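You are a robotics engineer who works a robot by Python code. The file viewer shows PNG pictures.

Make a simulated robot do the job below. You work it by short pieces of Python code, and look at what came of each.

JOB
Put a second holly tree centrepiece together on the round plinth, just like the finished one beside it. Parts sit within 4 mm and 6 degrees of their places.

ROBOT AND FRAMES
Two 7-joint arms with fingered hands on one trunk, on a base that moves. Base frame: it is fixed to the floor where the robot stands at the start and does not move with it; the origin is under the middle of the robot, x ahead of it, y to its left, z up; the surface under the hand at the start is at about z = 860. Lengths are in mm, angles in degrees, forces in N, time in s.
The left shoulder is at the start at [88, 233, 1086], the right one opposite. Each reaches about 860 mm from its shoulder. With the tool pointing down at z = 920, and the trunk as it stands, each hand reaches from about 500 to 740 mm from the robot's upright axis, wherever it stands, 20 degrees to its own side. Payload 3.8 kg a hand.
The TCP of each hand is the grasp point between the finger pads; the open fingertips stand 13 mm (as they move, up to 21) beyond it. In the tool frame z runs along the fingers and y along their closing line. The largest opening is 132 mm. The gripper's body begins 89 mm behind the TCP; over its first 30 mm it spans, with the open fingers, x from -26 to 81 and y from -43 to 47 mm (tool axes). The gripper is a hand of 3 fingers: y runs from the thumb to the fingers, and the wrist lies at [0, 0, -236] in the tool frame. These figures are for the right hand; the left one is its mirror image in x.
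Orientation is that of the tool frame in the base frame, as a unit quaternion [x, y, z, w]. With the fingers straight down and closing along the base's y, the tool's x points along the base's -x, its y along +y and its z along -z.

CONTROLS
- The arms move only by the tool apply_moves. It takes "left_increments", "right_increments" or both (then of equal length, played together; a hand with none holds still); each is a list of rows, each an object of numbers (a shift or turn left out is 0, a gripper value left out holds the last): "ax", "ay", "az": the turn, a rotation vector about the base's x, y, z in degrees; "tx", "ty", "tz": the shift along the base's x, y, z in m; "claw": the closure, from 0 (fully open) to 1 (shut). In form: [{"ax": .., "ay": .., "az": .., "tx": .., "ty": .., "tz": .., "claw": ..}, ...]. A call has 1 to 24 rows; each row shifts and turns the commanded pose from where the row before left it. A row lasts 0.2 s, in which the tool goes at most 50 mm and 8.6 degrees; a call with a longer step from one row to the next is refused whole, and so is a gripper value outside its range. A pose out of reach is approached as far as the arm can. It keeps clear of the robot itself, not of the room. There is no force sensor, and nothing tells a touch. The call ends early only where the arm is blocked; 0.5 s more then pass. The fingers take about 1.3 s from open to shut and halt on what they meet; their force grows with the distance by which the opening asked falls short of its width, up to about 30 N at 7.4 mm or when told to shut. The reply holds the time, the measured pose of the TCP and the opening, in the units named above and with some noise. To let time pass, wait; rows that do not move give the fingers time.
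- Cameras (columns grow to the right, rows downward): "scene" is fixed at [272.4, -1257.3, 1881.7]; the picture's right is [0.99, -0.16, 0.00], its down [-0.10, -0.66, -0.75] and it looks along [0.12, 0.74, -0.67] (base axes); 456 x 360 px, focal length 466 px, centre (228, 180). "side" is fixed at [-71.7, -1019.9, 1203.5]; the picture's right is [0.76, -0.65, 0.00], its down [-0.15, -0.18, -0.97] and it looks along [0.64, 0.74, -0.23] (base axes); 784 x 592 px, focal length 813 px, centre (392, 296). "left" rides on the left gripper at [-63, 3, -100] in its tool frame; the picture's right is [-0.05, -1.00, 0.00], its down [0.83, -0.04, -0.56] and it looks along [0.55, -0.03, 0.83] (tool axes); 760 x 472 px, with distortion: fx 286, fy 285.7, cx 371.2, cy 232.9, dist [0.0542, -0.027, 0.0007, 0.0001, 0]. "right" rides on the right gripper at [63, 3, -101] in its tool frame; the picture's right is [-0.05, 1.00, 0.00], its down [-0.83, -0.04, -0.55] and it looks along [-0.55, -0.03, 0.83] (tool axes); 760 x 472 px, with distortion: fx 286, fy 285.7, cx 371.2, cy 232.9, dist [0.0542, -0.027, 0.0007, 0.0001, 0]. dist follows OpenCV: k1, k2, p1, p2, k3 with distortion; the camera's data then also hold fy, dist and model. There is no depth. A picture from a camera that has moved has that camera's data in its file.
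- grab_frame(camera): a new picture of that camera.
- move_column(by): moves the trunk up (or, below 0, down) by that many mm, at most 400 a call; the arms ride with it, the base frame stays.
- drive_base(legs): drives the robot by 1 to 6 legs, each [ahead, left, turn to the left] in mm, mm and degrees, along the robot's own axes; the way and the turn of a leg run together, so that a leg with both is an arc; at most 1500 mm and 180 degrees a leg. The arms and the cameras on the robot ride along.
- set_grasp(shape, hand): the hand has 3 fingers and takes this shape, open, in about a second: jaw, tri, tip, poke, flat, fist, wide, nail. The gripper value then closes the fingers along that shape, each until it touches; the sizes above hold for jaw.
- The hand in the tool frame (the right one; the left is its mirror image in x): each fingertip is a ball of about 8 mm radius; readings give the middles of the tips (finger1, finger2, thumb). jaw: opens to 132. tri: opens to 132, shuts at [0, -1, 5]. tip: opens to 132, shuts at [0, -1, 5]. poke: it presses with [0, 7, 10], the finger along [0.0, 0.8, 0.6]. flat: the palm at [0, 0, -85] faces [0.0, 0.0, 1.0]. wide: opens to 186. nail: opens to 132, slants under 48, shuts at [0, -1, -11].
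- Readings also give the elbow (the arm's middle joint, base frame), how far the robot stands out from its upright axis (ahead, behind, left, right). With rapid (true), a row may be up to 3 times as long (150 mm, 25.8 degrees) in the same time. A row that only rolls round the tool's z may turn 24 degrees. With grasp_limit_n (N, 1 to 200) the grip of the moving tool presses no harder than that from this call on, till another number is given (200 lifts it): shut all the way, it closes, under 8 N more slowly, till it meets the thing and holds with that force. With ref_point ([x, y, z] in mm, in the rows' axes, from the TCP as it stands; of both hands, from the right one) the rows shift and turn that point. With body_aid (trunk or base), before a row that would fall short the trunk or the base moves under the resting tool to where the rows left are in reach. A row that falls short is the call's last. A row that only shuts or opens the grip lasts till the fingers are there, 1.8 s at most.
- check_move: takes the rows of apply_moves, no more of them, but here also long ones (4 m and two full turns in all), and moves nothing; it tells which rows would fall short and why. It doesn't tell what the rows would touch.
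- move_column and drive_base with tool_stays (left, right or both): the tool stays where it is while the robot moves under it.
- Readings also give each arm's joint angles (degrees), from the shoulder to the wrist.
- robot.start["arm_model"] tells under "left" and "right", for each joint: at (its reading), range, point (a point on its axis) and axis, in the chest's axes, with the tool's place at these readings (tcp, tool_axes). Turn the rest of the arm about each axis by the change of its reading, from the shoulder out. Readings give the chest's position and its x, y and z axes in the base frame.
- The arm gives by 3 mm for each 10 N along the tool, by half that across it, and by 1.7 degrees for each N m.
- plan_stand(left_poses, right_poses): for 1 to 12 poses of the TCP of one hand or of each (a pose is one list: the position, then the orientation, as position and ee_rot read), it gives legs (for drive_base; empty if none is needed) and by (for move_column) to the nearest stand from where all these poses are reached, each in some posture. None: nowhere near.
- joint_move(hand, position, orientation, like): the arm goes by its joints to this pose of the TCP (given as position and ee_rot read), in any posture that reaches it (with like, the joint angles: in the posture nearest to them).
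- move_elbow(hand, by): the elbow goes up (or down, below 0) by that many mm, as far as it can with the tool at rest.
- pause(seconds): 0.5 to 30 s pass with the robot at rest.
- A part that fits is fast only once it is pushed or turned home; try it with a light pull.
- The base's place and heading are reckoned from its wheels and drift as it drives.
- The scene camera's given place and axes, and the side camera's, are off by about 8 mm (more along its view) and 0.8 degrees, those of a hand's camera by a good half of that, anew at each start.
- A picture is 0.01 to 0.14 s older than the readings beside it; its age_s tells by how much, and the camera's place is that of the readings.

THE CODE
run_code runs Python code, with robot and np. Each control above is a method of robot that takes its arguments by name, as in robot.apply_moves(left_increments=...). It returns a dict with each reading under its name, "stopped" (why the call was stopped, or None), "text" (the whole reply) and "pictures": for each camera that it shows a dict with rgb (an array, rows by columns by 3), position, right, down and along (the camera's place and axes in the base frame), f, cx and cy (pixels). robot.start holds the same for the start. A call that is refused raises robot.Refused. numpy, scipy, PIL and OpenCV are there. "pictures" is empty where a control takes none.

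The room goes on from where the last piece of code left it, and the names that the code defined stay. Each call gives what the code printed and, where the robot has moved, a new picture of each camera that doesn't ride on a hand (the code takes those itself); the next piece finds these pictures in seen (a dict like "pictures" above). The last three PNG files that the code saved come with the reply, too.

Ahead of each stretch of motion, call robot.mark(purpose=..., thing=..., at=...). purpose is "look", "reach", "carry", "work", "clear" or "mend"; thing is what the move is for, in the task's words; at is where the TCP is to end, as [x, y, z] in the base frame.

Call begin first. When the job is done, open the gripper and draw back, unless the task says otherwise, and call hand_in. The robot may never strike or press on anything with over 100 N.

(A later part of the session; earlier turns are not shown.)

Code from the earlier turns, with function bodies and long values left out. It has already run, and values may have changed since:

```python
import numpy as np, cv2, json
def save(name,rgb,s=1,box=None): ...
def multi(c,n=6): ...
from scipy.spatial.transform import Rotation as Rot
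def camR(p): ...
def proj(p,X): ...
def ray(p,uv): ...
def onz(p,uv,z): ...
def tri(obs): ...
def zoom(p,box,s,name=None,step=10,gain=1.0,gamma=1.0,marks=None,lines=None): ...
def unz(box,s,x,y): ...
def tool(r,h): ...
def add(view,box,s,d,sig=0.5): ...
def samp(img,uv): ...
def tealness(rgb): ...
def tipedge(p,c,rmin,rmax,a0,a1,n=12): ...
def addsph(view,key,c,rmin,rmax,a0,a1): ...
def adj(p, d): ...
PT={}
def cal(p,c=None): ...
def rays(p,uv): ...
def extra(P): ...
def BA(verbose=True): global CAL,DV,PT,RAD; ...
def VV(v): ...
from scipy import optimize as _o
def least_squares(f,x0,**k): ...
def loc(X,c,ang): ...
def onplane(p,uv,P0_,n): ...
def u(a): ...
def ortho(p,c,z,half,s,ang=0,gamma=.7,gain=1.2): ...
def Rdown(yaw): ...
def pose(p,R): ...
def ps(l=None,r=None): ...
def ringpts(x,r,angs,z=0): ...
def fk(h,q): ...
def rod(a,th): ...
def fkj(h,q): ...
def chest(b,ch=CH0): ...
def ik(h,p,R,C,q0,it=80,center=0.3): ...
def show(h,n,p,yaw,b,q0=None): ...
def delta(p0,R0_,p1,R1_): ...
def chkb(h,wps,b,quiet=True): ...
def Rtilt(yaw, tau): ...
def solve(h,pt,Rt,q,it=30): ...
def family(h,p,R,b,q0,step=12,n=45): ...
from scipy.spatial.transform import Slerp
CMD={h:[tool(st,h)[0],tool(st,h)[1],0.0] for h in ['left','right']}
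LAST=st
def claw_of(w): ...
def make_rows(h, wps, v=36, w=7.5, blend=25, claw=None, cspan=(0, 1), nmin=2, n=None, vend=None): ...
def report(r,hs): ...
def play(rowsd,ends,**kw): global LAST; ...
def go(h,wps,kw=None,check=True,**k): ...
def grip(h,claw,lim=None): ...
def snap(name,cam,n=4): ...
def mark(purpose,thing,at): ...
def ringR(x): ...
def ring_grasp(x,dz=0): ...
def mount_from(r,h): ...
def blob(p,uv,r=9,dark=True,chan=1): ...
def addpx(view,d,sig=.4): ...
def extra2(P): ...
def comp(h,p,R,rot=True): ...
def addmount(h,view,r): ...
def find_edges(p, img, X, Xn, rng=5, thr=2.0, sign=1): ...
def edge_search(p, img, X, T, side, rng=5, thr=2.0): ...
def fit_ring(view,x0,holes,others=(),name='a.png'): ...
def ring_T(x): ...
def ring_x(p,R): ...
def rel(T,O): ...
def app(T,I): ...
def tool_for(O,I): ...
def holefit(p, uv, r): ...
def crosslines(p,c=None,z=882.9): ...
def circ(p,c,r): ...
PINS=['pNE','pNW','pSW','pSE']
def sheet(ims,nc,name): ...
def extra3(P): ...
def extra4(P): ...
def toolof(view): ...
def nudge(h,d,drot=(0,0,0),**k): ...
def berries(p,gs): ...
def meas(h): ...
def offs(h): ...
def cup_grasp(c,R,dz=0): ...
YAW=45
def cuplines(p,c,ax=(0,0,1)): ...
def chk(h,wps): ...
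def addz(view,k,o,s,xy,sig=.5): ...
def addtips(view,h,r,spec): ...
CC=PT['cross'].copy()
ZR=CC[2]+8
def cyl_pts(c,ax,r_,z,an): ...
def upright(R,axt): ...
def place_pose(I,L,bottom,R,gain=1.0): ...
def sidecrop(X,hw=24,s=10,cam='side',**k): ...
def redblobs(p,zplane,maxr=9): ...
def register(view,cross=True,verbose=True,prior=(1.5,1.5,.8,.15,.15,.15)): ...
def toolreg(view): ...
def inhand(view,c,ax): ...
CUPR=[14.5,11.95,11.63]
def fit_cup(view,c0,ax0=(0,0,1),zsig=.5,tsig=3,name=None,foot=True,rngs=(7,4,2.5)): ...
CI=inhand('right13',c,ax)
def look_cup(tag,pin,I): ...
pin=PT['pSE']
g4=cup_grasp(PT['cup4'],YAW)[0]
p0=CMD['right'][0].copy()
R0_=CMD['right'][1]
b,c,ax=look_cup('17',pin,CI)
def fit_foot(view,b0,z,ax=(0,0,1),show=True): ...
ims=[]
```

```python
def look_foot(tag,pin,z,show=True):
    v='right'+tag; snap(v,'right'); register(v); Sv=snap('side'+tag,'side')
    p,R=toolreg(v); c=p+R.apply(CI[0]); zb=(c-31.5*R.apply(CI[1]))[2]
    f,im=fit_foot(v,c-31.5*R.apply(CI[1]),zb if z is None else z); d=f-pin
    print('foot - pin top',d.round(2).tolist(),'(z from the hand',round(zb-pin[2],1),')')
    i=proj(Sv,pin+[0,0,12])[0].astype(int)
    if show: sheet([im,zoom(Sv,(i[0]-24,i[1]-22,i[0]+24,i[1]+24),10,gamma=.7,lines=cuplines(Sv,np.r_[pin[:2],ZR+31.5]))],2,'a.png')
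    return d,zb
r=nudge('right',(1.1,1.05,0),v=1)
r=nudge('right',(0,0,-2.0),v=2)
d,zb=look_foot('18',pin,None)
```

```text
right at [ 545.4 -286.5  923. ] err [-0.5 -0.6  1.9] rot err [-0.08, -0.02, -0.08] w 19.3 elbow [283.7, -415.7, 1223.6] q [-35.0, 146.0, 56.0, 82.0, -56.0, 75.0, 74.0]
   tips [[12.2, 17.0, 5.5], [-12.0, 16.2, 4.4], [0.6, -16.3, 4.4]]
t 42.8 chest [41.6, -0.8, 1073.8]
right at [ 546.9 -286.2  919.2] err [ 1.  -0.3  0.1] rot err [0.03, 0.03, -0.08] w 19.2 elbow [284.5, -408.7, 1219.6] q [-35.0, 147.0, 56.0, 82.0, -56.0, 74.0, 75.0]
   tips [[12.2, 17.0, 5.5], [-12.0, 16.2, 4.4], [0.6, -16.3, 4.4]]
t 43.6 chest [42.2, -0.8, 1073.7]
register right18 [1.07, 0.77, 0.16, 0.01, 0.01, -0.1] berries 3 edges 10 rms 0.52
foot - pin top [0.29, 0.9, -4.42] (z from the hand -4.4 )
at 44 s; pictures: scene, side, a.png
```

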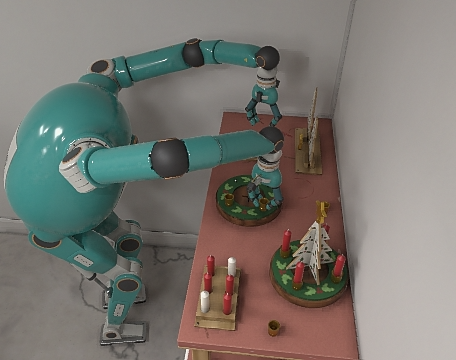

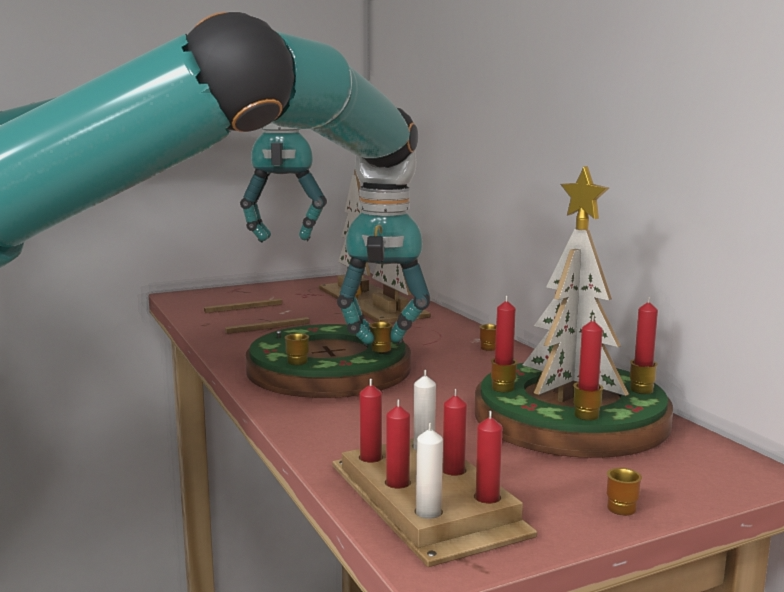

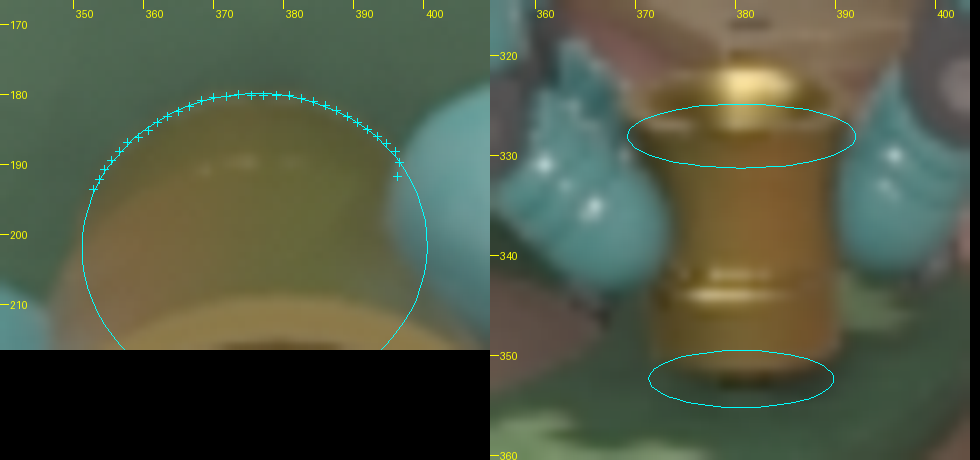

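```python
mark('carry','candle cup',CMD['right'][0]+[0,0,-5])
r=nudge('right',(-0.2,-0.4,-6.0),v=3)
d,zb=look_foot('19',pin,ZR)
if zb<ZR+1.8:
    mark('clear','candle cup',CMD['right'][0]+[0,0,45])
    r=grip('right',claw_of(46))
def CHEST(): return np.array(LAST['chest position']),np.array(LAST['chest axes']).T
def track(h,q,wps,n=12):
    C=CHEST(); q=np.array(q,float); P,R,_,_=fkj(h,q); p0=C[0]+C[1]@P; R0_=Rot.from_matrix(C[1]@R)
    for p1,R1 in wps:
        if not isinstance(R1,Rot): R1=Rdown(R1)
        sl=Slerp([0,1],Rot.concatenate([R0_,R1]))
        for t in np.linspace(0,1,n+1)[1:]:
            q,e,pts,J=solve(h,C[1].T@(p0+(np.array(p1)-p0)*t-C[0]),C[1].T@sl(t).as_matrix(),q)
        p0,R0_=np.array(p1,float),R1
    return q
def jpath(h,q0,q1,n=8):
    C=CHEST()
    for t in np.linspace(0,1,n+1):
        P,R,pts,_=fkj(h,q0+(q1-q0)*t); print('   ',round(t,2),C[0]+C[1]@P,'tilt',round(np.degrees(np.arccos(-(C[1]@R)[2,2]))),'elbow',C[0]+C[1]@pts[3])
qn=np.array(LAST['right_joint angles'])
for A in [(450,-420,1020),(390,-500,1040)]:
    qa=track('right',qn,[(CMD['right'][0]+[0,0,50],45),(A,45)]); print('A',A,qa.round(0))
    for B in [(450,-640,1030),(400,-560,1040)]:
        fam=family('right',B,Rdown(45),(0,0,0),[118,92,-117,60,-57,80,20])
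        print(' B',B); 
        for q,m,el in fam[::4]: print('    ',q.round(0),round(m),el.round(0))
```

```text
right at [ 547.6 -286.6  915.2] err [ 1.9 -0.3  2.1] rot err [-0.14, -0.17, -0.08] w 19.2 elbow [282.0, -415.4, 1217.5] q [-35.0, 147.0, 56.0, 82.0, -56.0, 73.0, 75.0]
   tips [[12.2, 17.0, 5.5], [-12.0, 16.2, 4.4], [0.6, -16.3, 4.4]]
t 44.3 chest [41.9, -0.7, 1073.8]
register right19 [0.55, 0.72, -0.24, -0.02, 0.05, -0.14] berries 3 edges 9 rms 0.53
foot - pin top [0.21, 0.75, -7.96] (z from the hand -8.3 )
right at [ 547.1 -287.   913.3] err [ 1.4 -0.7  0.2] rot err [0.03, 0.02, 0.03] w 45.2 elbow [283.6, -413.8, 1216.0] q [-36.0, 147.0, 56.0, 82.0, -56.0, 73.0, 75.0]
   tips [[12.7, 30.7, 5.1], [-12.2, 31.1, 4.9], [0.4, -32.0, 3.1]]
t 45.5 chest [41.8, -0.8, 1073.8]
A (450, -420, 1020) [-15. 120.  55.  93. -65.  97.  69.]
 B (450, -640, 1030)
     [ 177.   93. -165.   55.  -57.   92.   22.] -18 [ 186. -501. 1242.]
     [ 157.  100. -128.   56.  -73.  100.   26.] 13 [ 183. -520. 1204.]
     [121. 102. -82.  57. -82. 107.  28.] 8 [ 188. -528. 1176.]
     [ 93.  99. -44.  56. -91. 113.  28.] 2 [ 196. -532. 1152.]
     [  77.   90.   -8.   55. -111.  124.   26.] -9 [ 219. -530. 1111.]
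 B (400, -560, 1040)
     [ 193.  117. -141.   86.  -85.  115.   48.] -23 [ 130. -546. 1148.]
     [ 157.  115. -110.   87.  -80.  111.   48.] 4 [ 123. -545. 1165.]
     [113. 115. -70.  87. -74. 108.  47.] 7 [ 118. -542. 1178.]
     [ 77. 117. -39.  86. -69. 104.  46.] 11 [ 113. -536. 1194.]
     [ 44. 129. -22.  83. -54.  91.  38.] 18 [ 107. -502. 1253.]
     [ 22. 149. -31.  82. -26.  76.  20.] -2 [ 137. -425. 1322.]
     [  5. 165. -45.  81.   6.  72.  -2.] -18 [ 199. -347. 1339.]
A (390, -500, 1040) [ -8. 105.  60.  93. -74. 112.  61.]
 B (450, -640, 1030)
     [ 177.   93. -165.   55.  -57.   92.   22.] -18 [ 186. -501. 1242.]
     [ 157.  100. -128.   56.  -73.  100.   26.] 13 [ 183. -520. 1204.]
     [121. 102. -82.  57. -82. 107.  28.] 8 [ 188. -528. 1176.]
     [ 93.  99. -44.  56. -91. 113.  28.] 2 [ 196. -532. 1152.]
     [  77.   90.   -8.   55. -111.  124.   26.] -9 [ 219. -530. 1111.]
 B (400, -560, 1040)
     [ 193.  117. -141.   86.  -85.  115.   48.] -23 [ 130. -546. 1148.]
     [ 157.  115. -110.   87.  -80.  111.   48.] 4 [ 123. -545. 1165.]
     [113. 115. -70.  87. -74. 108.  47.] 7 [ 118. -542. 1178.]
     [ 77. 117. -39.  86. -69. 104.  46.] 11 [ 113. -536. 1194.]
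     [ 44. 129. -22.  83. -54.  91.  38.] 18 [ 107. -502. 1253.]
     [ 22. 149. -31.  82. -26.  76.  20.] -2 [ 137. -425. 1322.]
     [  5. 165. -45.  81.   6.  72.  -2.] -18 [ 199. -347. 1339.]
at 46 s; pictures: scene, side, a.png
```

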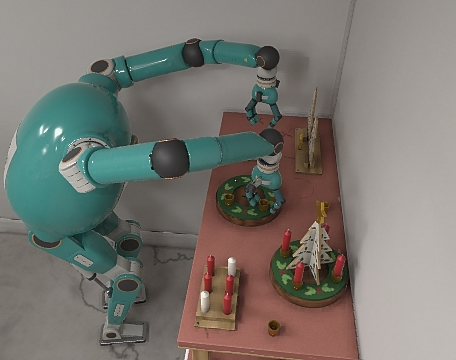

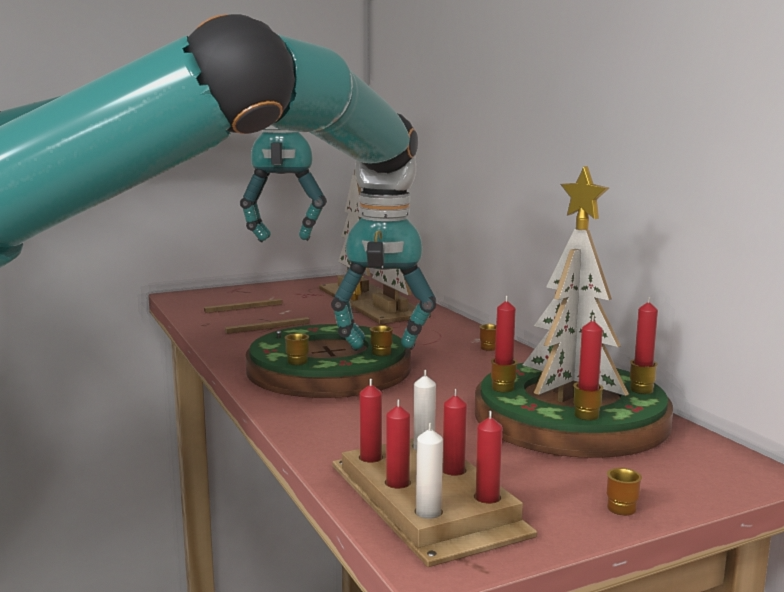

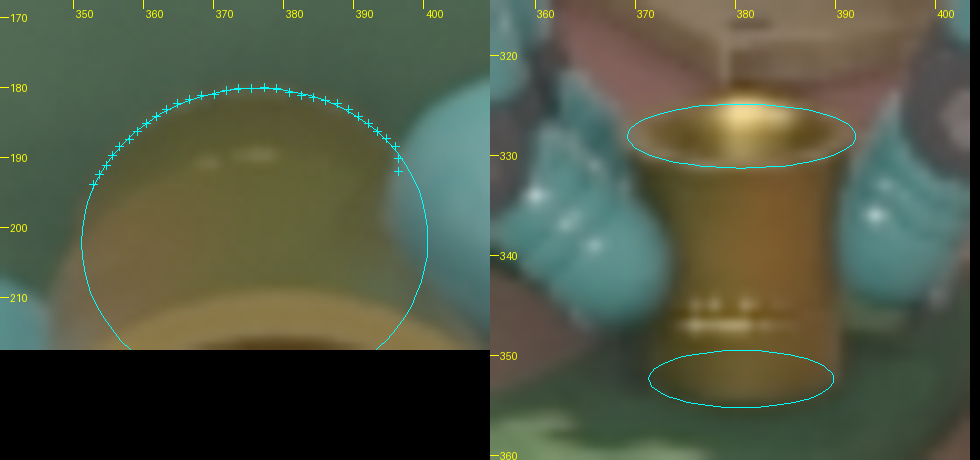

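```python
for A in [(470,-350,1000),(450,-420,1020),(430,-440,1030)]:
    qa=track('right',qn,[(CMD['right'][0]+[0,0,50],45),(A,45)]); print('A',A,qa.round(0))
    for B in [(465,-655,1010)]:
        fam=[f for f in family('right',B,Rdown(45),(0,0,0),[118,92,-117,60,-57,80,20],step=6,n=60) if f[1]>6]
        for q1 in (110,130):
            qb=min(fam,key=lambda f:abs(f[0][0]-q1))[0]; print(' B',B,qb.round(0)); jpath('right',qa,qb,6)
```

```text
A (470, -350, 1000) [-19. 129.  55.  96. -61.  89.  77.]
 B (465, -655, 1010) [109.  98. -69.  49. -86. 106.  24.]
    0.0 [ 470. -350. 1000.] tilt 1 elbow [ 202.6 -483.6 1227.1]
    0.17 [ 477.2 -453.6 1041.5] tilt 7 elbow [ 164.8 -502.8 1228. ]
    0.33 [ 463.4 -542.4 1056. ] tilt 9 elbow [ 140.3 -521.8 1210.7]
    0.5 [ 447.9 -605.4 1042.5] tilt 9 elbow [ 135.2 -536.1 1184.6]
    0.67 [ 443.7 -639.6 1016.5] tilt 7 elbow [ 149.8 -542.2 1161.2]
    0.83 [ 452.1 -652.2  999.6] tilt 4 elbow [ 178.2 -538.2 1150.9]
    1.0 [ 465.2 -655.7 1008.9] tilt 1 elbow [ 210.1 -524.6 1160.3]
 B (465, -655, 1010) [129.  98. -98.  50. -78. 101.  23.]
    0.0 [ 470. -350. 1000.] tilt 1 elbow [ 202.6 -483.6 1227.1]
    0.17 [ 473.9 -458.3 1037.7] tilt 6 elbow [ 161.5 -503.4 1229.4]
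    0.33 [ 457.9 -547.8 1044.5] tilt 8 elbow [ 135.8 -523.2 1210.5]
    0.5 [ 444.3 -605.9 1022.4] tilt 8 elbow [ 132.8 -537.5 1183. ]
    0.67 [ 444.9 -633.4  993.4] tilt 7 elbow [ 151.1 -542.  1162. ]
    0.83 [ 456.3 -643.9  983.3] tilt 5 elbow [ 180.7 -535.5 1159.3]
    1.0 [ 465.2 -655.7 1008.9] tilt 1 elbow [ 206.7 -520.2 1179.7]
A (450, -420, 1020) [-15. 120.  55.  93. -65.  97.  69.]
 B (465, -655, 1010) [109.  98. -69.  49. -86. 106.  24.]
    0.0 [ 450. -420. 1020.] tilt 1 elbow [ 170.3 -512.9 1205.5]
    0.17 [ 451.5 -495.9 1036.9] tilt 4 elbow [ 149.  -524.8 1198.7]
    0.33 [ 445.5 -559.1 1035.8] tilt 5 elbow [ 139.3 -535.5 1182.3]
    0.5 [ 441.8 -604.1 1020.7] tilt 6 elbow [ 143.6 -542.2 1163.4]
    0.67 [ 445.5 -630.8 1002.7] tilt 5 elbow [ 160.7 -542.9 1149.7]
    0.83 [ 455.3 -645.1  995.3] tilt 3 elbow [ 185.3 -536.8 1147.5]
    1.0 [ 465.2 -655.7 1008.9] tilt 1 elbow [ 210.1 -524.6 1160.3]
 B (465, -655, 1010) [129.  98. -98.  50. -78. 101.  23.]
    0.0 [ 450. -420. 1020.] tilt 1 elbow [ 170.3 -512.9 1205.5]
    0.17 [ 449.6 -496.9 1031.2] tilt 3 elbow [ 147.7 -525.1 1199.1]
    0.33 [ 443.7 -558.5 1023.1] tilt 5 elbow [ 138.4 -536.  1181.9]
    0.5 [ 442.7 -599.1 1002.1] tilt 6 elbow [ 145.  -542.2 1163.3]
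    0.67 [ 449.7 -621.6  983.4] tilt 6 elbow [ 164.4 -541.4 1153.1]
    0.83 [ 460.5 -636.4  982.3] tilt 5 elbow [ 188.4 -533.4 1158. ]
    1.0 [ 465.2 -655.7 1008.9] tilt 1 elbow [ 206.7 -520.2 1179.7]
A (430, -440, 1030) [-12. 115.  56.  94. -67. 102.  68.]
 B (465, -655, 1010) [109.  98. -69.  49. -86. 106.  24.]
    0.0 [ 430. -440. 1030.] tilt 1 elbow [ 153.3 -525.9 1192.1]
    0.17 [ 435.9 -502.3 1035.4] tilt 3 elbow [ 141.4 -534.3 1182.3]
    0.33 [ 437.9 -554.9 1028.3] tilt 4 elbow [ 139.6 -541.2 1167.2]
    0.5 [ 441.4 -594.1 1013.2] tilt 5 elbow [ 148.6 -544.4 1152.7]
    0.67 [ 448.8 -620.4  998.7] tilt 5 elbow [ 166.6 -542.8 1144.1]
    0.83 [ 458.4 -638.7  994.6] tilt 3 elbow [ 189.1 -535.9 1146. ]
    1.0 [ 465.2 -655.7 1008.9] tilt 1 elbow [ 210.1 -524.6 1160.3]
 B (465, -655, 1010) [129.  98. -98.  50. -78. 101.  23.]
    0.0 [ 430. -440. 1030.] tilt 1 elbow [ 153.3 -525.9 1192.1]
    0.17 [ 435.  -501.3 1028.9] tilt 2 elbow [ 141.3 -534.5 1182.2]
    0.33 [ 438.1 -551.1 1015.2] tilt 5 elbow [ 140.7 -541.2 1166.9]
    0.5 [ 444.4 -586.1  995.5] tilt 6 elbow [ 152.  -543.7 1153.5]
    0.67 [ 454.5 -609.4  981.1] tilt 7 elbow [ 171.6 -540.5 1149. ]
    0.83 [ 464.  -629.6  983.1] tilt 5 elbow [ 192.5 -532.1 1157.6]
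    1.0 [ 465.2 -655.7 1008.9] tilt 1 elbow [ 206.7 -520.2 1179.7]
at 46 s; pictures: none, as the robot has not moved
```

```python
pg,Rg=cup_grasp(PT['cup4'],YAW)
mark('reach','candle cup',pg)
p0=CMD['right'][0]
r=go('right',[(p0+[0,0,50],CMD['right'][1]),((470,-350,1000),Rdown(45))],v=38,blend=30)
B=np.array([465,-655,1010.])
try:
    r=robot.joint_move(hand='right',position=B.tolist(),orientation=Rdown(45).as_quat().tolist(),like=[114,98,-76,49,-84,105,24]); LAST=r
    CMD['right']=[B,Rdown(45),CMD['right'][2]]; report(r,['right']); print(r['text'][:300])
    chk('right',[(pg+[0,0,40],45),(pg,45),(pg+[-10,10,70],45),((470,-540,960),45),((470,-350,975),45),(PT['pNW']+[0,0,70],45),(PT['pNW']+[0,0,15],45)])
except robot.Refused as e: print('refused',e)
```

```text
right at [ 469.3 -349.7 1000. ] err [-0.7  0.3  0. ] rot err [0.15, -0.06, 0.03] w 45.3 elbow [202.2, -482.9, 1228.2] q [-19.0, 129.0, 56.0, 95.0, -61.0, 89.0, 76.0]
   tips [[12.7, 30.7, 5.1], [-12.2, 31.1, 4.9], [0.4, -32.0, 3.1]]
t 47.2 chest [41.3, -0.1, 1075.8]
right at [ 464.  -653.7 1009.6] err [-1.   1.3 -0.4] rot err [-0.04, 0.11, -0.18] w 45.3 elbow [212.8, -523.8, 1160.4] q [110.0, 97.0, -69.0, 49.0, -86.0, 107.0, 24.0]
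   tips [[12.7, 30.7, 5.1], [-12.2, 31.1, 4.9], [0.4, -32.0, 3.1]]
t 52.3 chest [42.1, -0.1, 1072.8]
clock: 52.3
left_position: [600.1, 10.3, 999.2]
left_ee_rot: [-0.383, 0.924, 0.0, 0.0]
left_grip_width: 46.1
left_shape: jaw
left_fingertips: [[-12.7, 30.7, 5.0], [12.3, 31.3, 4.5], [0.3, -31.9, 4.3]]
left_joint angles: [128.3, 31.2, -70.0, 54.0, -83.1, 103.6, 7.6]
left_elbow: [401.1, 221.0, 1163.5]
right every row is in reach
at 52 s; pictures: scene, side
```

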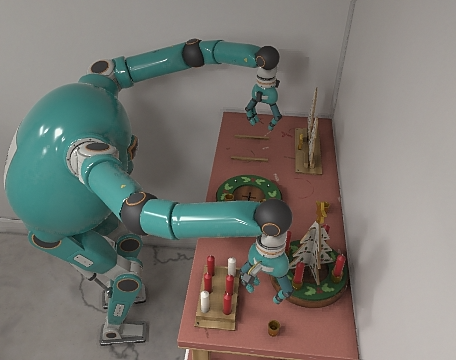

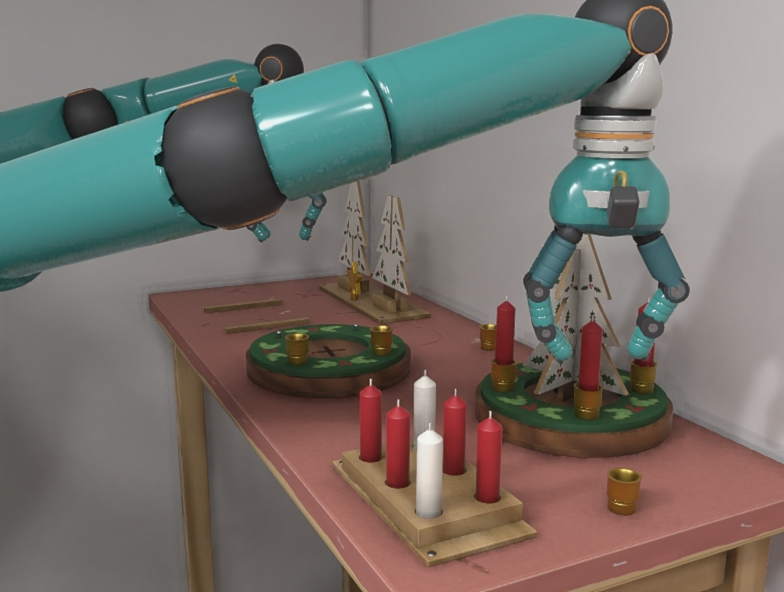

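```python
Rv=snap('right20','right')
c4,ax=fit_cup('right20',PT['cup4'],tsig=.3,zsig=.3,rngs=(5,3,2),name='b.png'); print(c4-PT['cup4'])
assert np.linalg.norm(c4-PT['cup4'])<5
c4=(c4+PT['cup4'])/2; c4[2]=PT['cup4'][2]
pg,Rg=cup_grasp(c4,YAW)
r=go('right',[(pg+[0,0,45],Rg),(pg,Rg)],v=28,blend=30)
e=meas('right')[0]-pg; print('err',e)
if np.linalg.norm(e)<4: r=grip('right',1.0,lim=20)
Rv=snap('right21','right'); p,R=toolof('right21')
c,ax=fit_cup('right21',p+R.apply([-.5,2,-6.5]),zsig=1.5,name='a.png'); CI=inhand('right21',c,ax); print(CI[0],CI[1].round(3).tolist())
```

```text
cup rim [490.56, -671.45, 890.03] tilt [-0.  0.] r [14.46, 11.86, 11.62] n [39, 36, 19] rms 0.21
[-0.6  1.2 -0.1]
right at [ 492.6 -672.9  883.3] err [ 0.4  0.5 -0.8] rot err [-0.04, 0.11, -0.18] w 45.3 elbow [234.0, -522.8, 1115.5] q [93.0, 91.0, -73.0, 43.0, -77.0, 89.0, 20.0]
   tips [[12.7, 30.7, 5.1], [-12.2, 31.1, 4.9], [0.4, -32.0, 3.1]]
t 54.2 chest [40.8, -0.8, 1076.5]
err [-0.   0.6  0. ]
right at [ 492.7 -672.9  883.4] err [ 0.5  0.5 -0.7] rot err [-0.04, 0.11, -0.18] w 20.8 elbow [234.0, -522.8, 1115.5] q [93.0, 91.0, -73.0, 43.0, -77.0, 89.0, 20.0]
   tips [[11.9, 17.7, 4.5], [-12.0, 17.8, 4.6], [0.1, -18.5, 3.5]]
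t 55.7 chest [41.0, -0.9, 1076.5]
cup rim [491.39, -670.73, 890.95] tilt [-0.4  1.2] r [14.5, 11.96, 11.63] n [39, 36, 19] rms 0.33
[-0.9  2.1 -6.7] [-0.011, 0.024, -1.0]
at 56 s; pictures: scene, side, b.png, a.png
```

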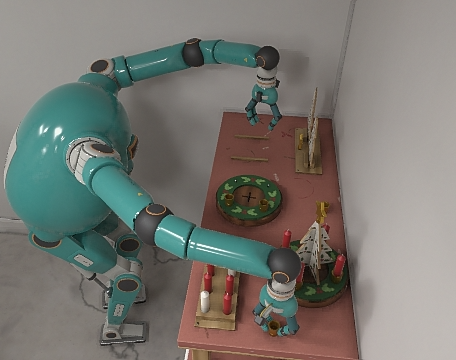

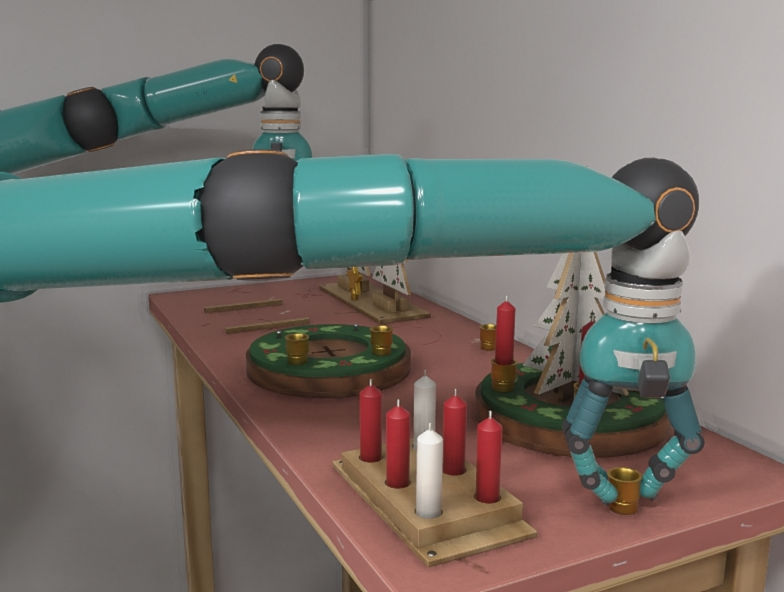

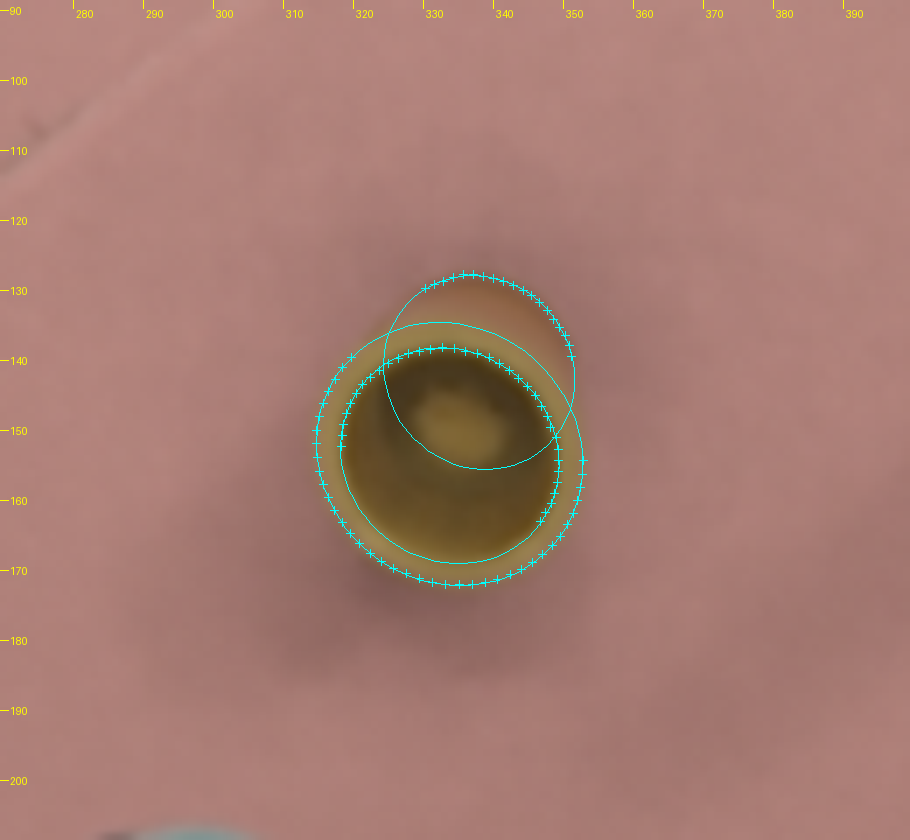

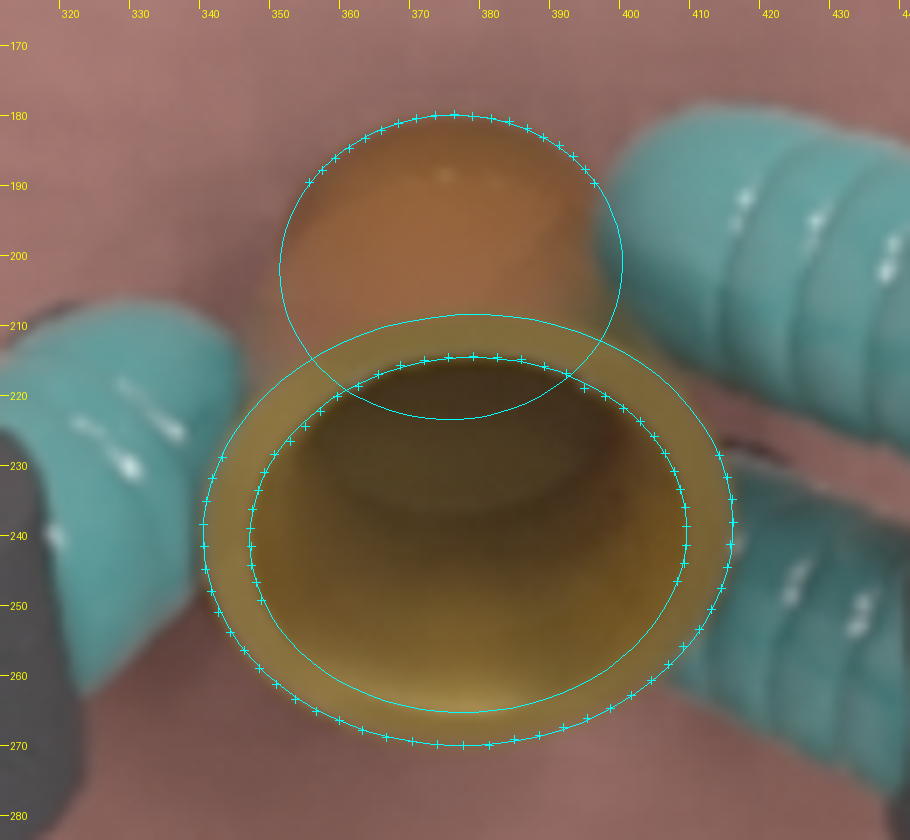

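```python
pin=PT['pNW']
ph,Rh=place_pose(CI,31.5,pin+[0,0,5],Rdown(YAW),.7); print(ph)
mark('carry','candle cup',ph-[0,0,13])
p0=CMD['right'][0]
r=go('right',[(p0+[-10,12,95],CMD['right'][1]),((475,-480,990),Rh),(ph+[0,-25,40],Rh),(ph,Rh)],v=42,blend=45)
if r:
    d,zb=look_foot('22',pin,None)
    Rv=VV('right22'); Lv=snap('left22','left')
    zoom(Rv,(100,40,660,420),2,'b.png',gamma=.7,step=20,lines=[circ(Rv,PT[k],2.8) for k in PINS]+crosslines(Rv,z=CC[2]))
    i=proj(Lv,pin+[0,0,12])[0].astype(int); zoom(Lv,(i[0]-30,i[1]-30,i[0]+30,i[1]+30),12,'c.png',gamma=.7,lines=[circ(Lv,pin,2.8),circ(Lv,pin+d,11.63)])
```

```text
[ 487.4 -148.   929. ]
right at [ 488.5 -146.9  929. ] err [1.1 1.1 0. ] rot err [-0.15, 0.0, -0.18] w 19.9 elbow [350.2, -415.2, 1142.3] q [115.0, 65.0, -71.0, 107.0, -78.0, 93.0, 113.0]
   tips [[12.3, 16.8, 4.7], [-12.0, 17.8, 4.6], [-0.4, -16.8, 2.8]]
t 59.5 chest [40.6, 0.1, 1076.3]
register right22 [1.01, 1.2, -0.47, 0.03, 0.02, -0.36] berries 2 edges 64 rms 0.49
foot - pin top [0.99, 2.62, 4.79] (z from the hand 4.8 )
at 60 s; pictures: scene, side, a.png, b.png, c.png
```

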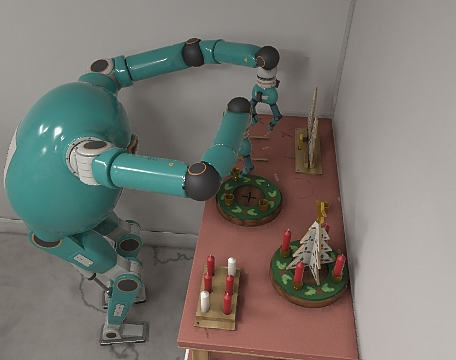

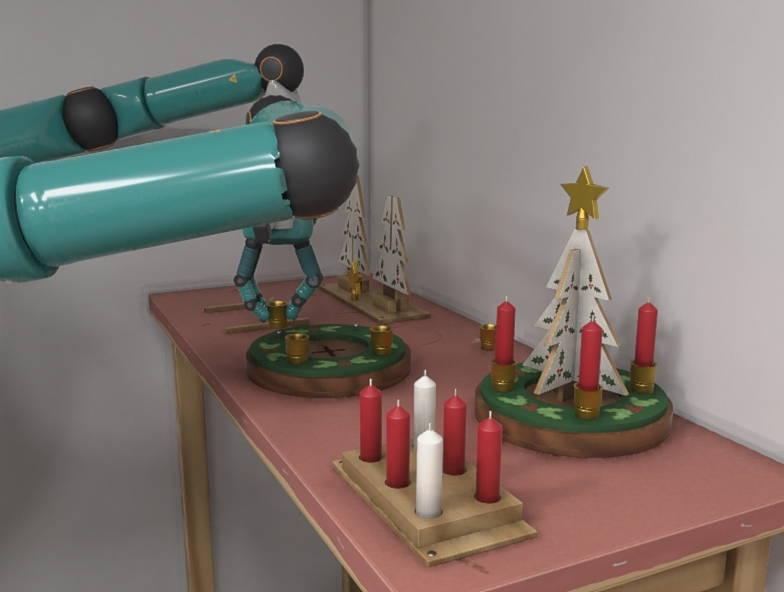

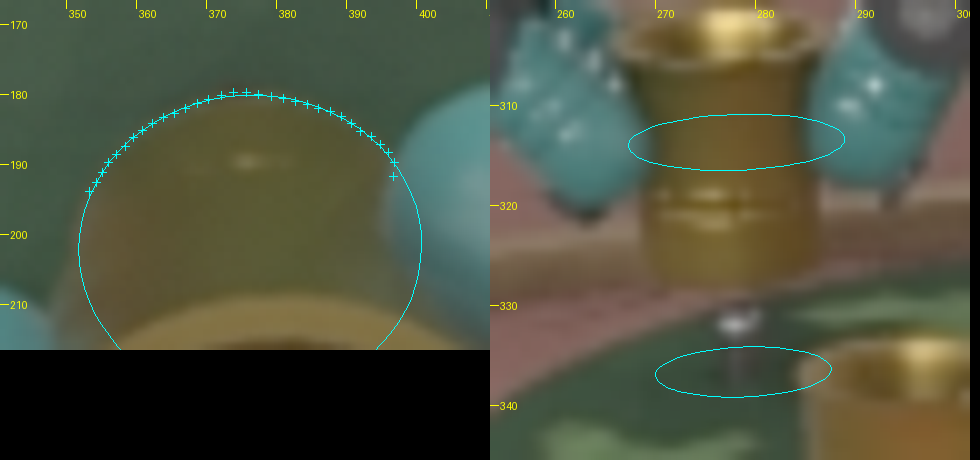

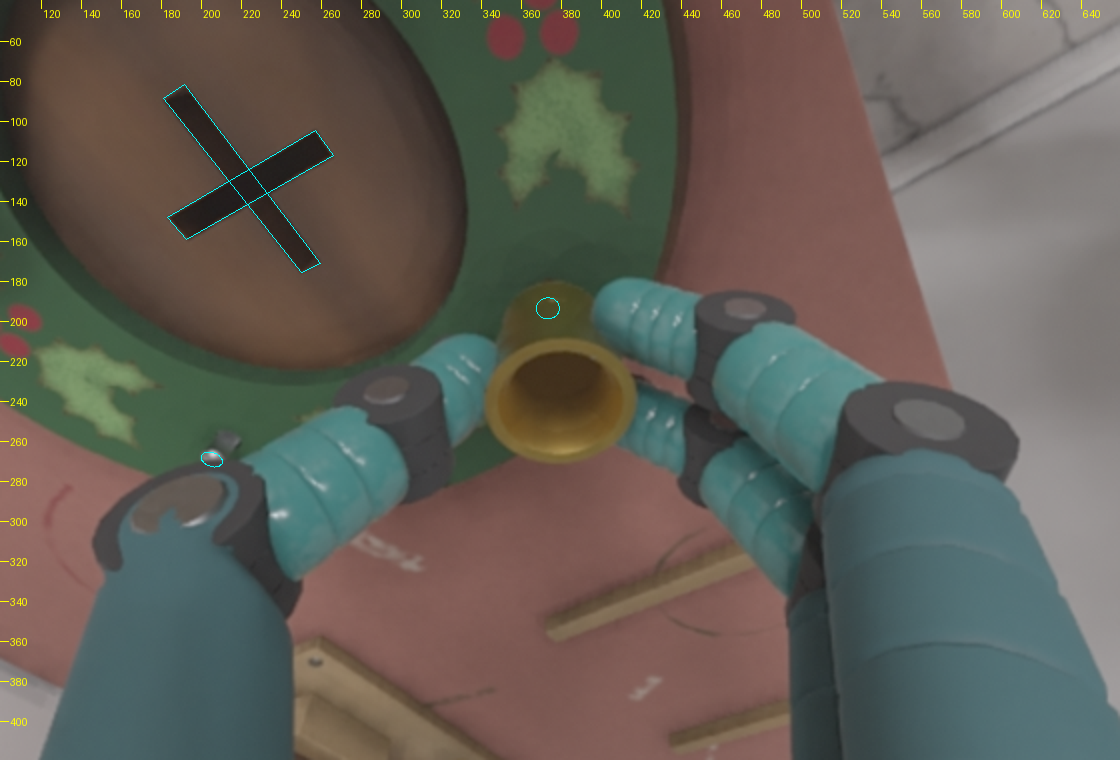

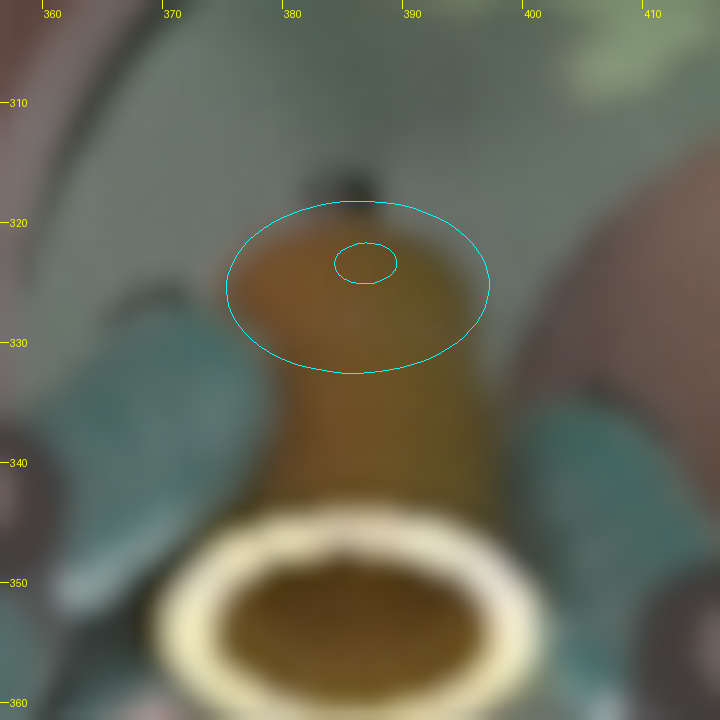

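```python
r=nudge('right',(-0.8,-2.6,-3.5),v=3)
d,zb=look_foot('23',pin,None)
```

```text
right at [ 487.9 -151.3  926.8] err [ 1.3 -0.7  1.3] rot err [-0.15, 0.0, -0.08] w 19.9 elbow [346.1, -417.7, 1136.7] q [114.0, 66.0, -71.0, 107.0, -79.0, 93.0, 113.0]
   tips [[12.3, 16.8, 4.7], [-12.0, 17.8, 4.6], [-0.4, -16.8, 2.8]]
t 60.3 chest [40.5, 0.0, 1076.3]
register right23 [0.06, 1.68, -0.67, 0.03, 0.06, -0.4] berries 2 edges 64 rms 0.7
foot - pin top [0.45, -0.98, 1.08] (z from the hand 1.1 )
at 60 s; pictures: scene, side, a.png
```

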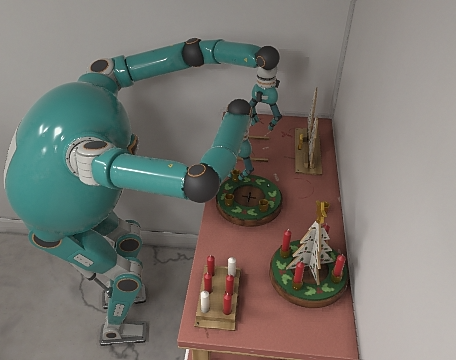

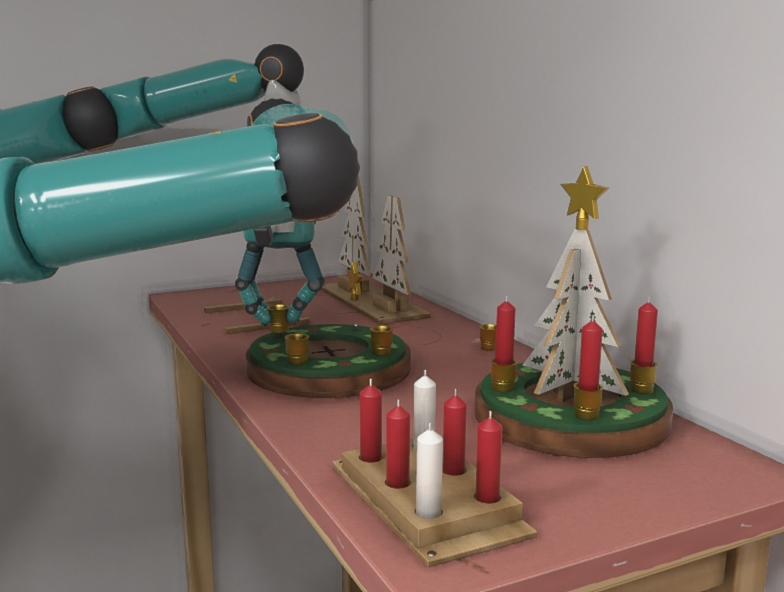

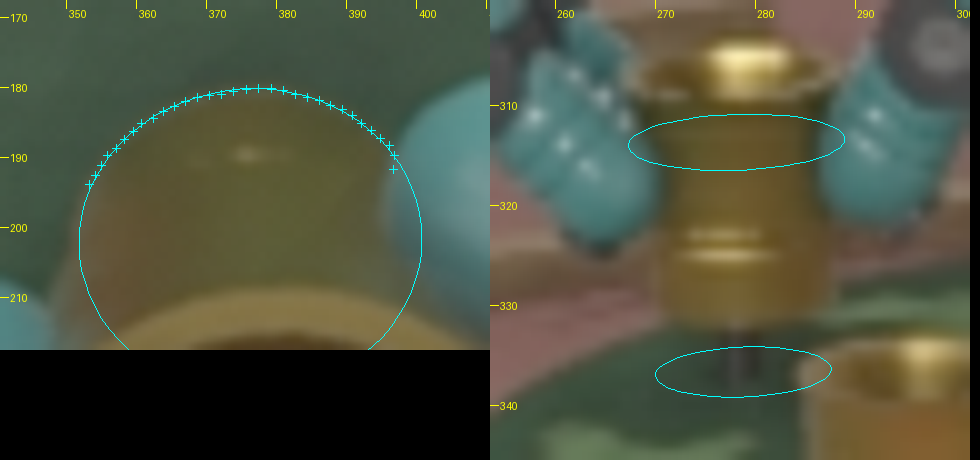

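```python
p0=CMD['right'][0].copy(); R0_=CMD['right'][1]
r=go('right',[(p0+[-0.3,0.75,-0.3],R0_),(p0+[-0.3,0.75,-4.6],R0_)],v=2,blend=.1,check=False)
d,zb=look_foot('24',pin,None)
if zb<pin[2]-2.0:
    r=nudge('right',(0,0,-(zb-ZR)-1.5),v=3)
    d,zb=look_foot('25',pin,ZR)
```

```text
right at [ 485.8 -150.   920.5] err [-0.5 -0.1 -0.4] rot err [-0.15, 0.0, -0.08] w 19.9 elbow [351.0, -416.6, 1137.3] q [114.0, 66.0, -71.0, 108.0, -79.0, 92.0, 113.0]
   tips [[12.3, 16.8, 4.7], [-12.1, 16.9, 4.4], [-0.4, -16.8, 2.8]]
t 61.6 chest [40.5, 0.0, 1076.3]
register right24 [0.52, 1.72, -0.68, 0.03, 0.05, -0.41] berries 2 edges 64 rms 0.63
foot - pin top [0.2, 0.34, -3.55] (z from the hand -3.5 )
right at [ 486.9 -150.1  915.9] err [ 0.6 -0.2  1. ] rot err [-0.15, 0.0, -0.08] w 20.0 elbow [347.6, -415.5, 1134.7] q [113.0, 66.0, -71.0, 108.0, -80.0, 92.0, 113.0]
   tips [[12.3, 16.8, 4.7], [-12.1, 16.9, 4.4], [-0.4, -16.8, 2.8]]
t 62.6 chest [40.3, 0.0, 1076.4]
register right25 [0.88, 0.51, -0.38, 0.01, 0.04, -0.41] berries 2 edges 64 rms 0.69
foot - pin top [0.31, 0.03, -8.04] (z from the hand -9.2 )
at 63 s; pictures: scene, side, a.png
```

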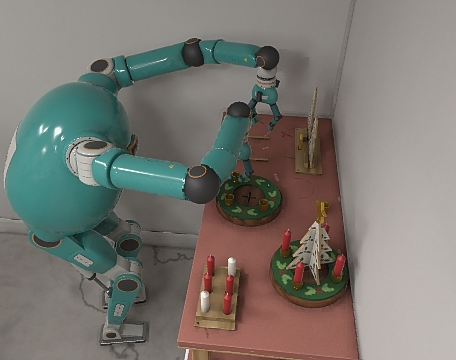

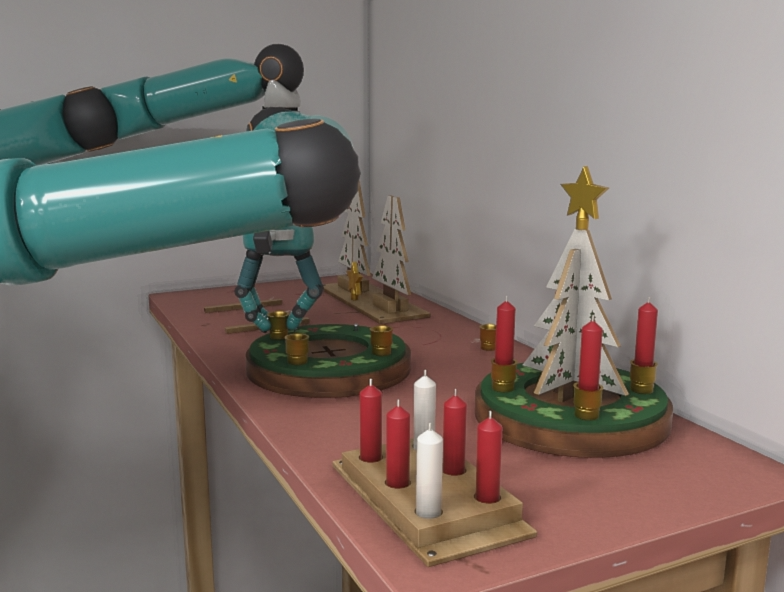

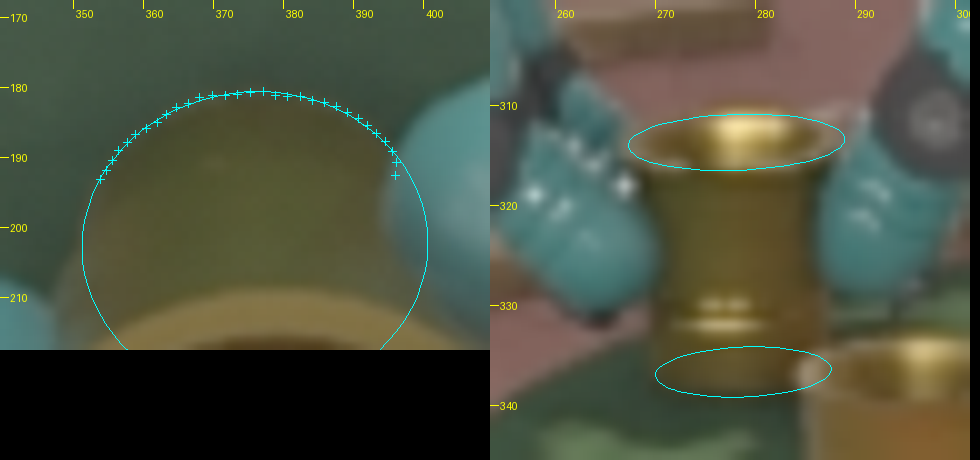

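```python
mark('clear','candle cup',CMD['right'][0]+[0,0,45])
r=grip('right',claw_of(46))
p0=CMD['right'][0]
for tau in (0,6,9,12,15):
    pg,Rg=cup_grasp(PT['cup3'],Rtilt(-8,-tau))
    print(tau,pg); chk('right',[(p0+[0,0,50],45),((650,-260,965),Rg),(pg+[-10,0,45],Rg),(pg,Rg),(pg+[-15,0,60],Rg),(PT['pNE']+[0,0,45],Rtilt(40,-tau)),(PT['pNE']+[0,0,15],Rtilt(40,-tau))])
```

```text
right at [ 486.1 -150.9  915.6] err [-0.2 -1.   0.7] rot err [-0.15, 0.0, -0.08] w 46.1 elbow [347.6, -415.5, 1134.7] q [113.0, 66.0, -71.0, 108.0, -80.0, 92.0, 113.0]
   tips [[12.6, 30.9, 4.9], [-12.5, 30.1, 5.0], [0.0, -31.8, 4.9]]
t 63.8 chest [40.5, 0.0, 1076.3]
0 [ 739.6 -290.   884.1]
right right hand would fall short: row 3, 4, 5 (row 3: the arm is stretched; short by 31.0 mm and 0.0 degrees; another posture of the arm reaches the last pose; with body_aid the robot looks for a place from which the rows are in reach)
6 [ 739.1 -289.9  884.1]
right right hand would fall short: row 4 (row 4: the arm is stretched; short by 41.0 mm and 0.0 degrees; another posture of the arm reaches the last pose; with body_aid the robot looks for a place from which the rows are in reach)
9 [ 738.9 -289.9  884.1]
right every row is in reach
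12 [ 738.7 -289.9  884. ]
right every row is in reach
15 [ 738.4 -289.8  884. ]
right every row is in reach
at 64 s; pictures: scene, side
```

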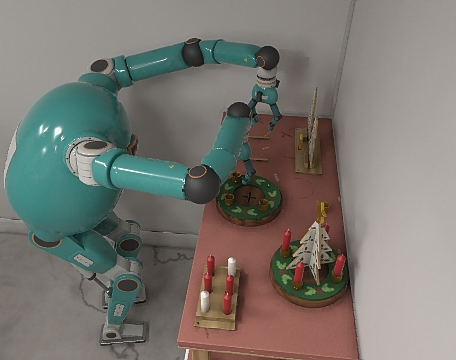

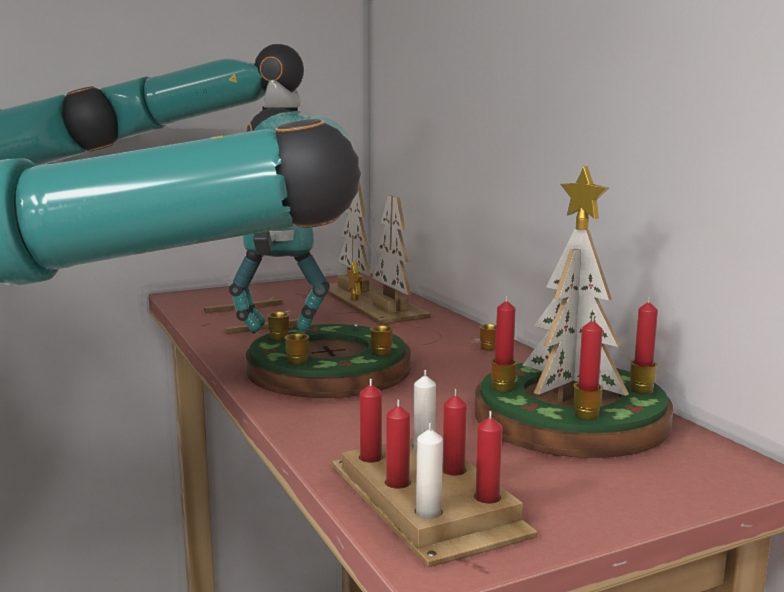

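```python
TAU=11
pg,Rg=cup_grasp(PT['cup3'],Rtilt(-8,-TAU))
mark('reach','candle cup',pg)
r=go('right',[(p0+[0,0,52],CMD['right'][1]),((660,-262,965),Rtilt(0,-TAU)),(pg+[-5,0,38],Rg)],v=40,blend=35)
Rv=snap('right26','right')
c3,ax=fit_cup('right26',PT['cup3'],tsig=.3,zsig=.4,name='b.png'); print(c3-PT['cup3'])
zoom(Rv,(0,0,760,472),2,'a.png',gamma=.8,step=40)
```

```text
right at [ 732.8 -290.3  921.8] err [-1.  -0.4 -0.2] rot err [-0.26, -0.03, -0.09] w 46.4 elbow [396.7, -327.0, 1122.1] q [116.0, 48.0, -75.0, 36.0, -91.0, 86.0, 112.0]
   tips [[12.6, 30.9, 4.9], [-12.6, 31.0, 5.6], [0.0, -31.8, 4.9]]
t 66.6 chest [40.5, 0.0, 1076.1]
cup rim [739.91, -289.18, 889.94] tilt [0.1 0.3] r [14.5, 11.91, 11.61] n [39, 36, 19] rms 0.33
[ 0.  -1.1 -0.2]
at 67 s; pictures: scene, side, b.png, a.png
```

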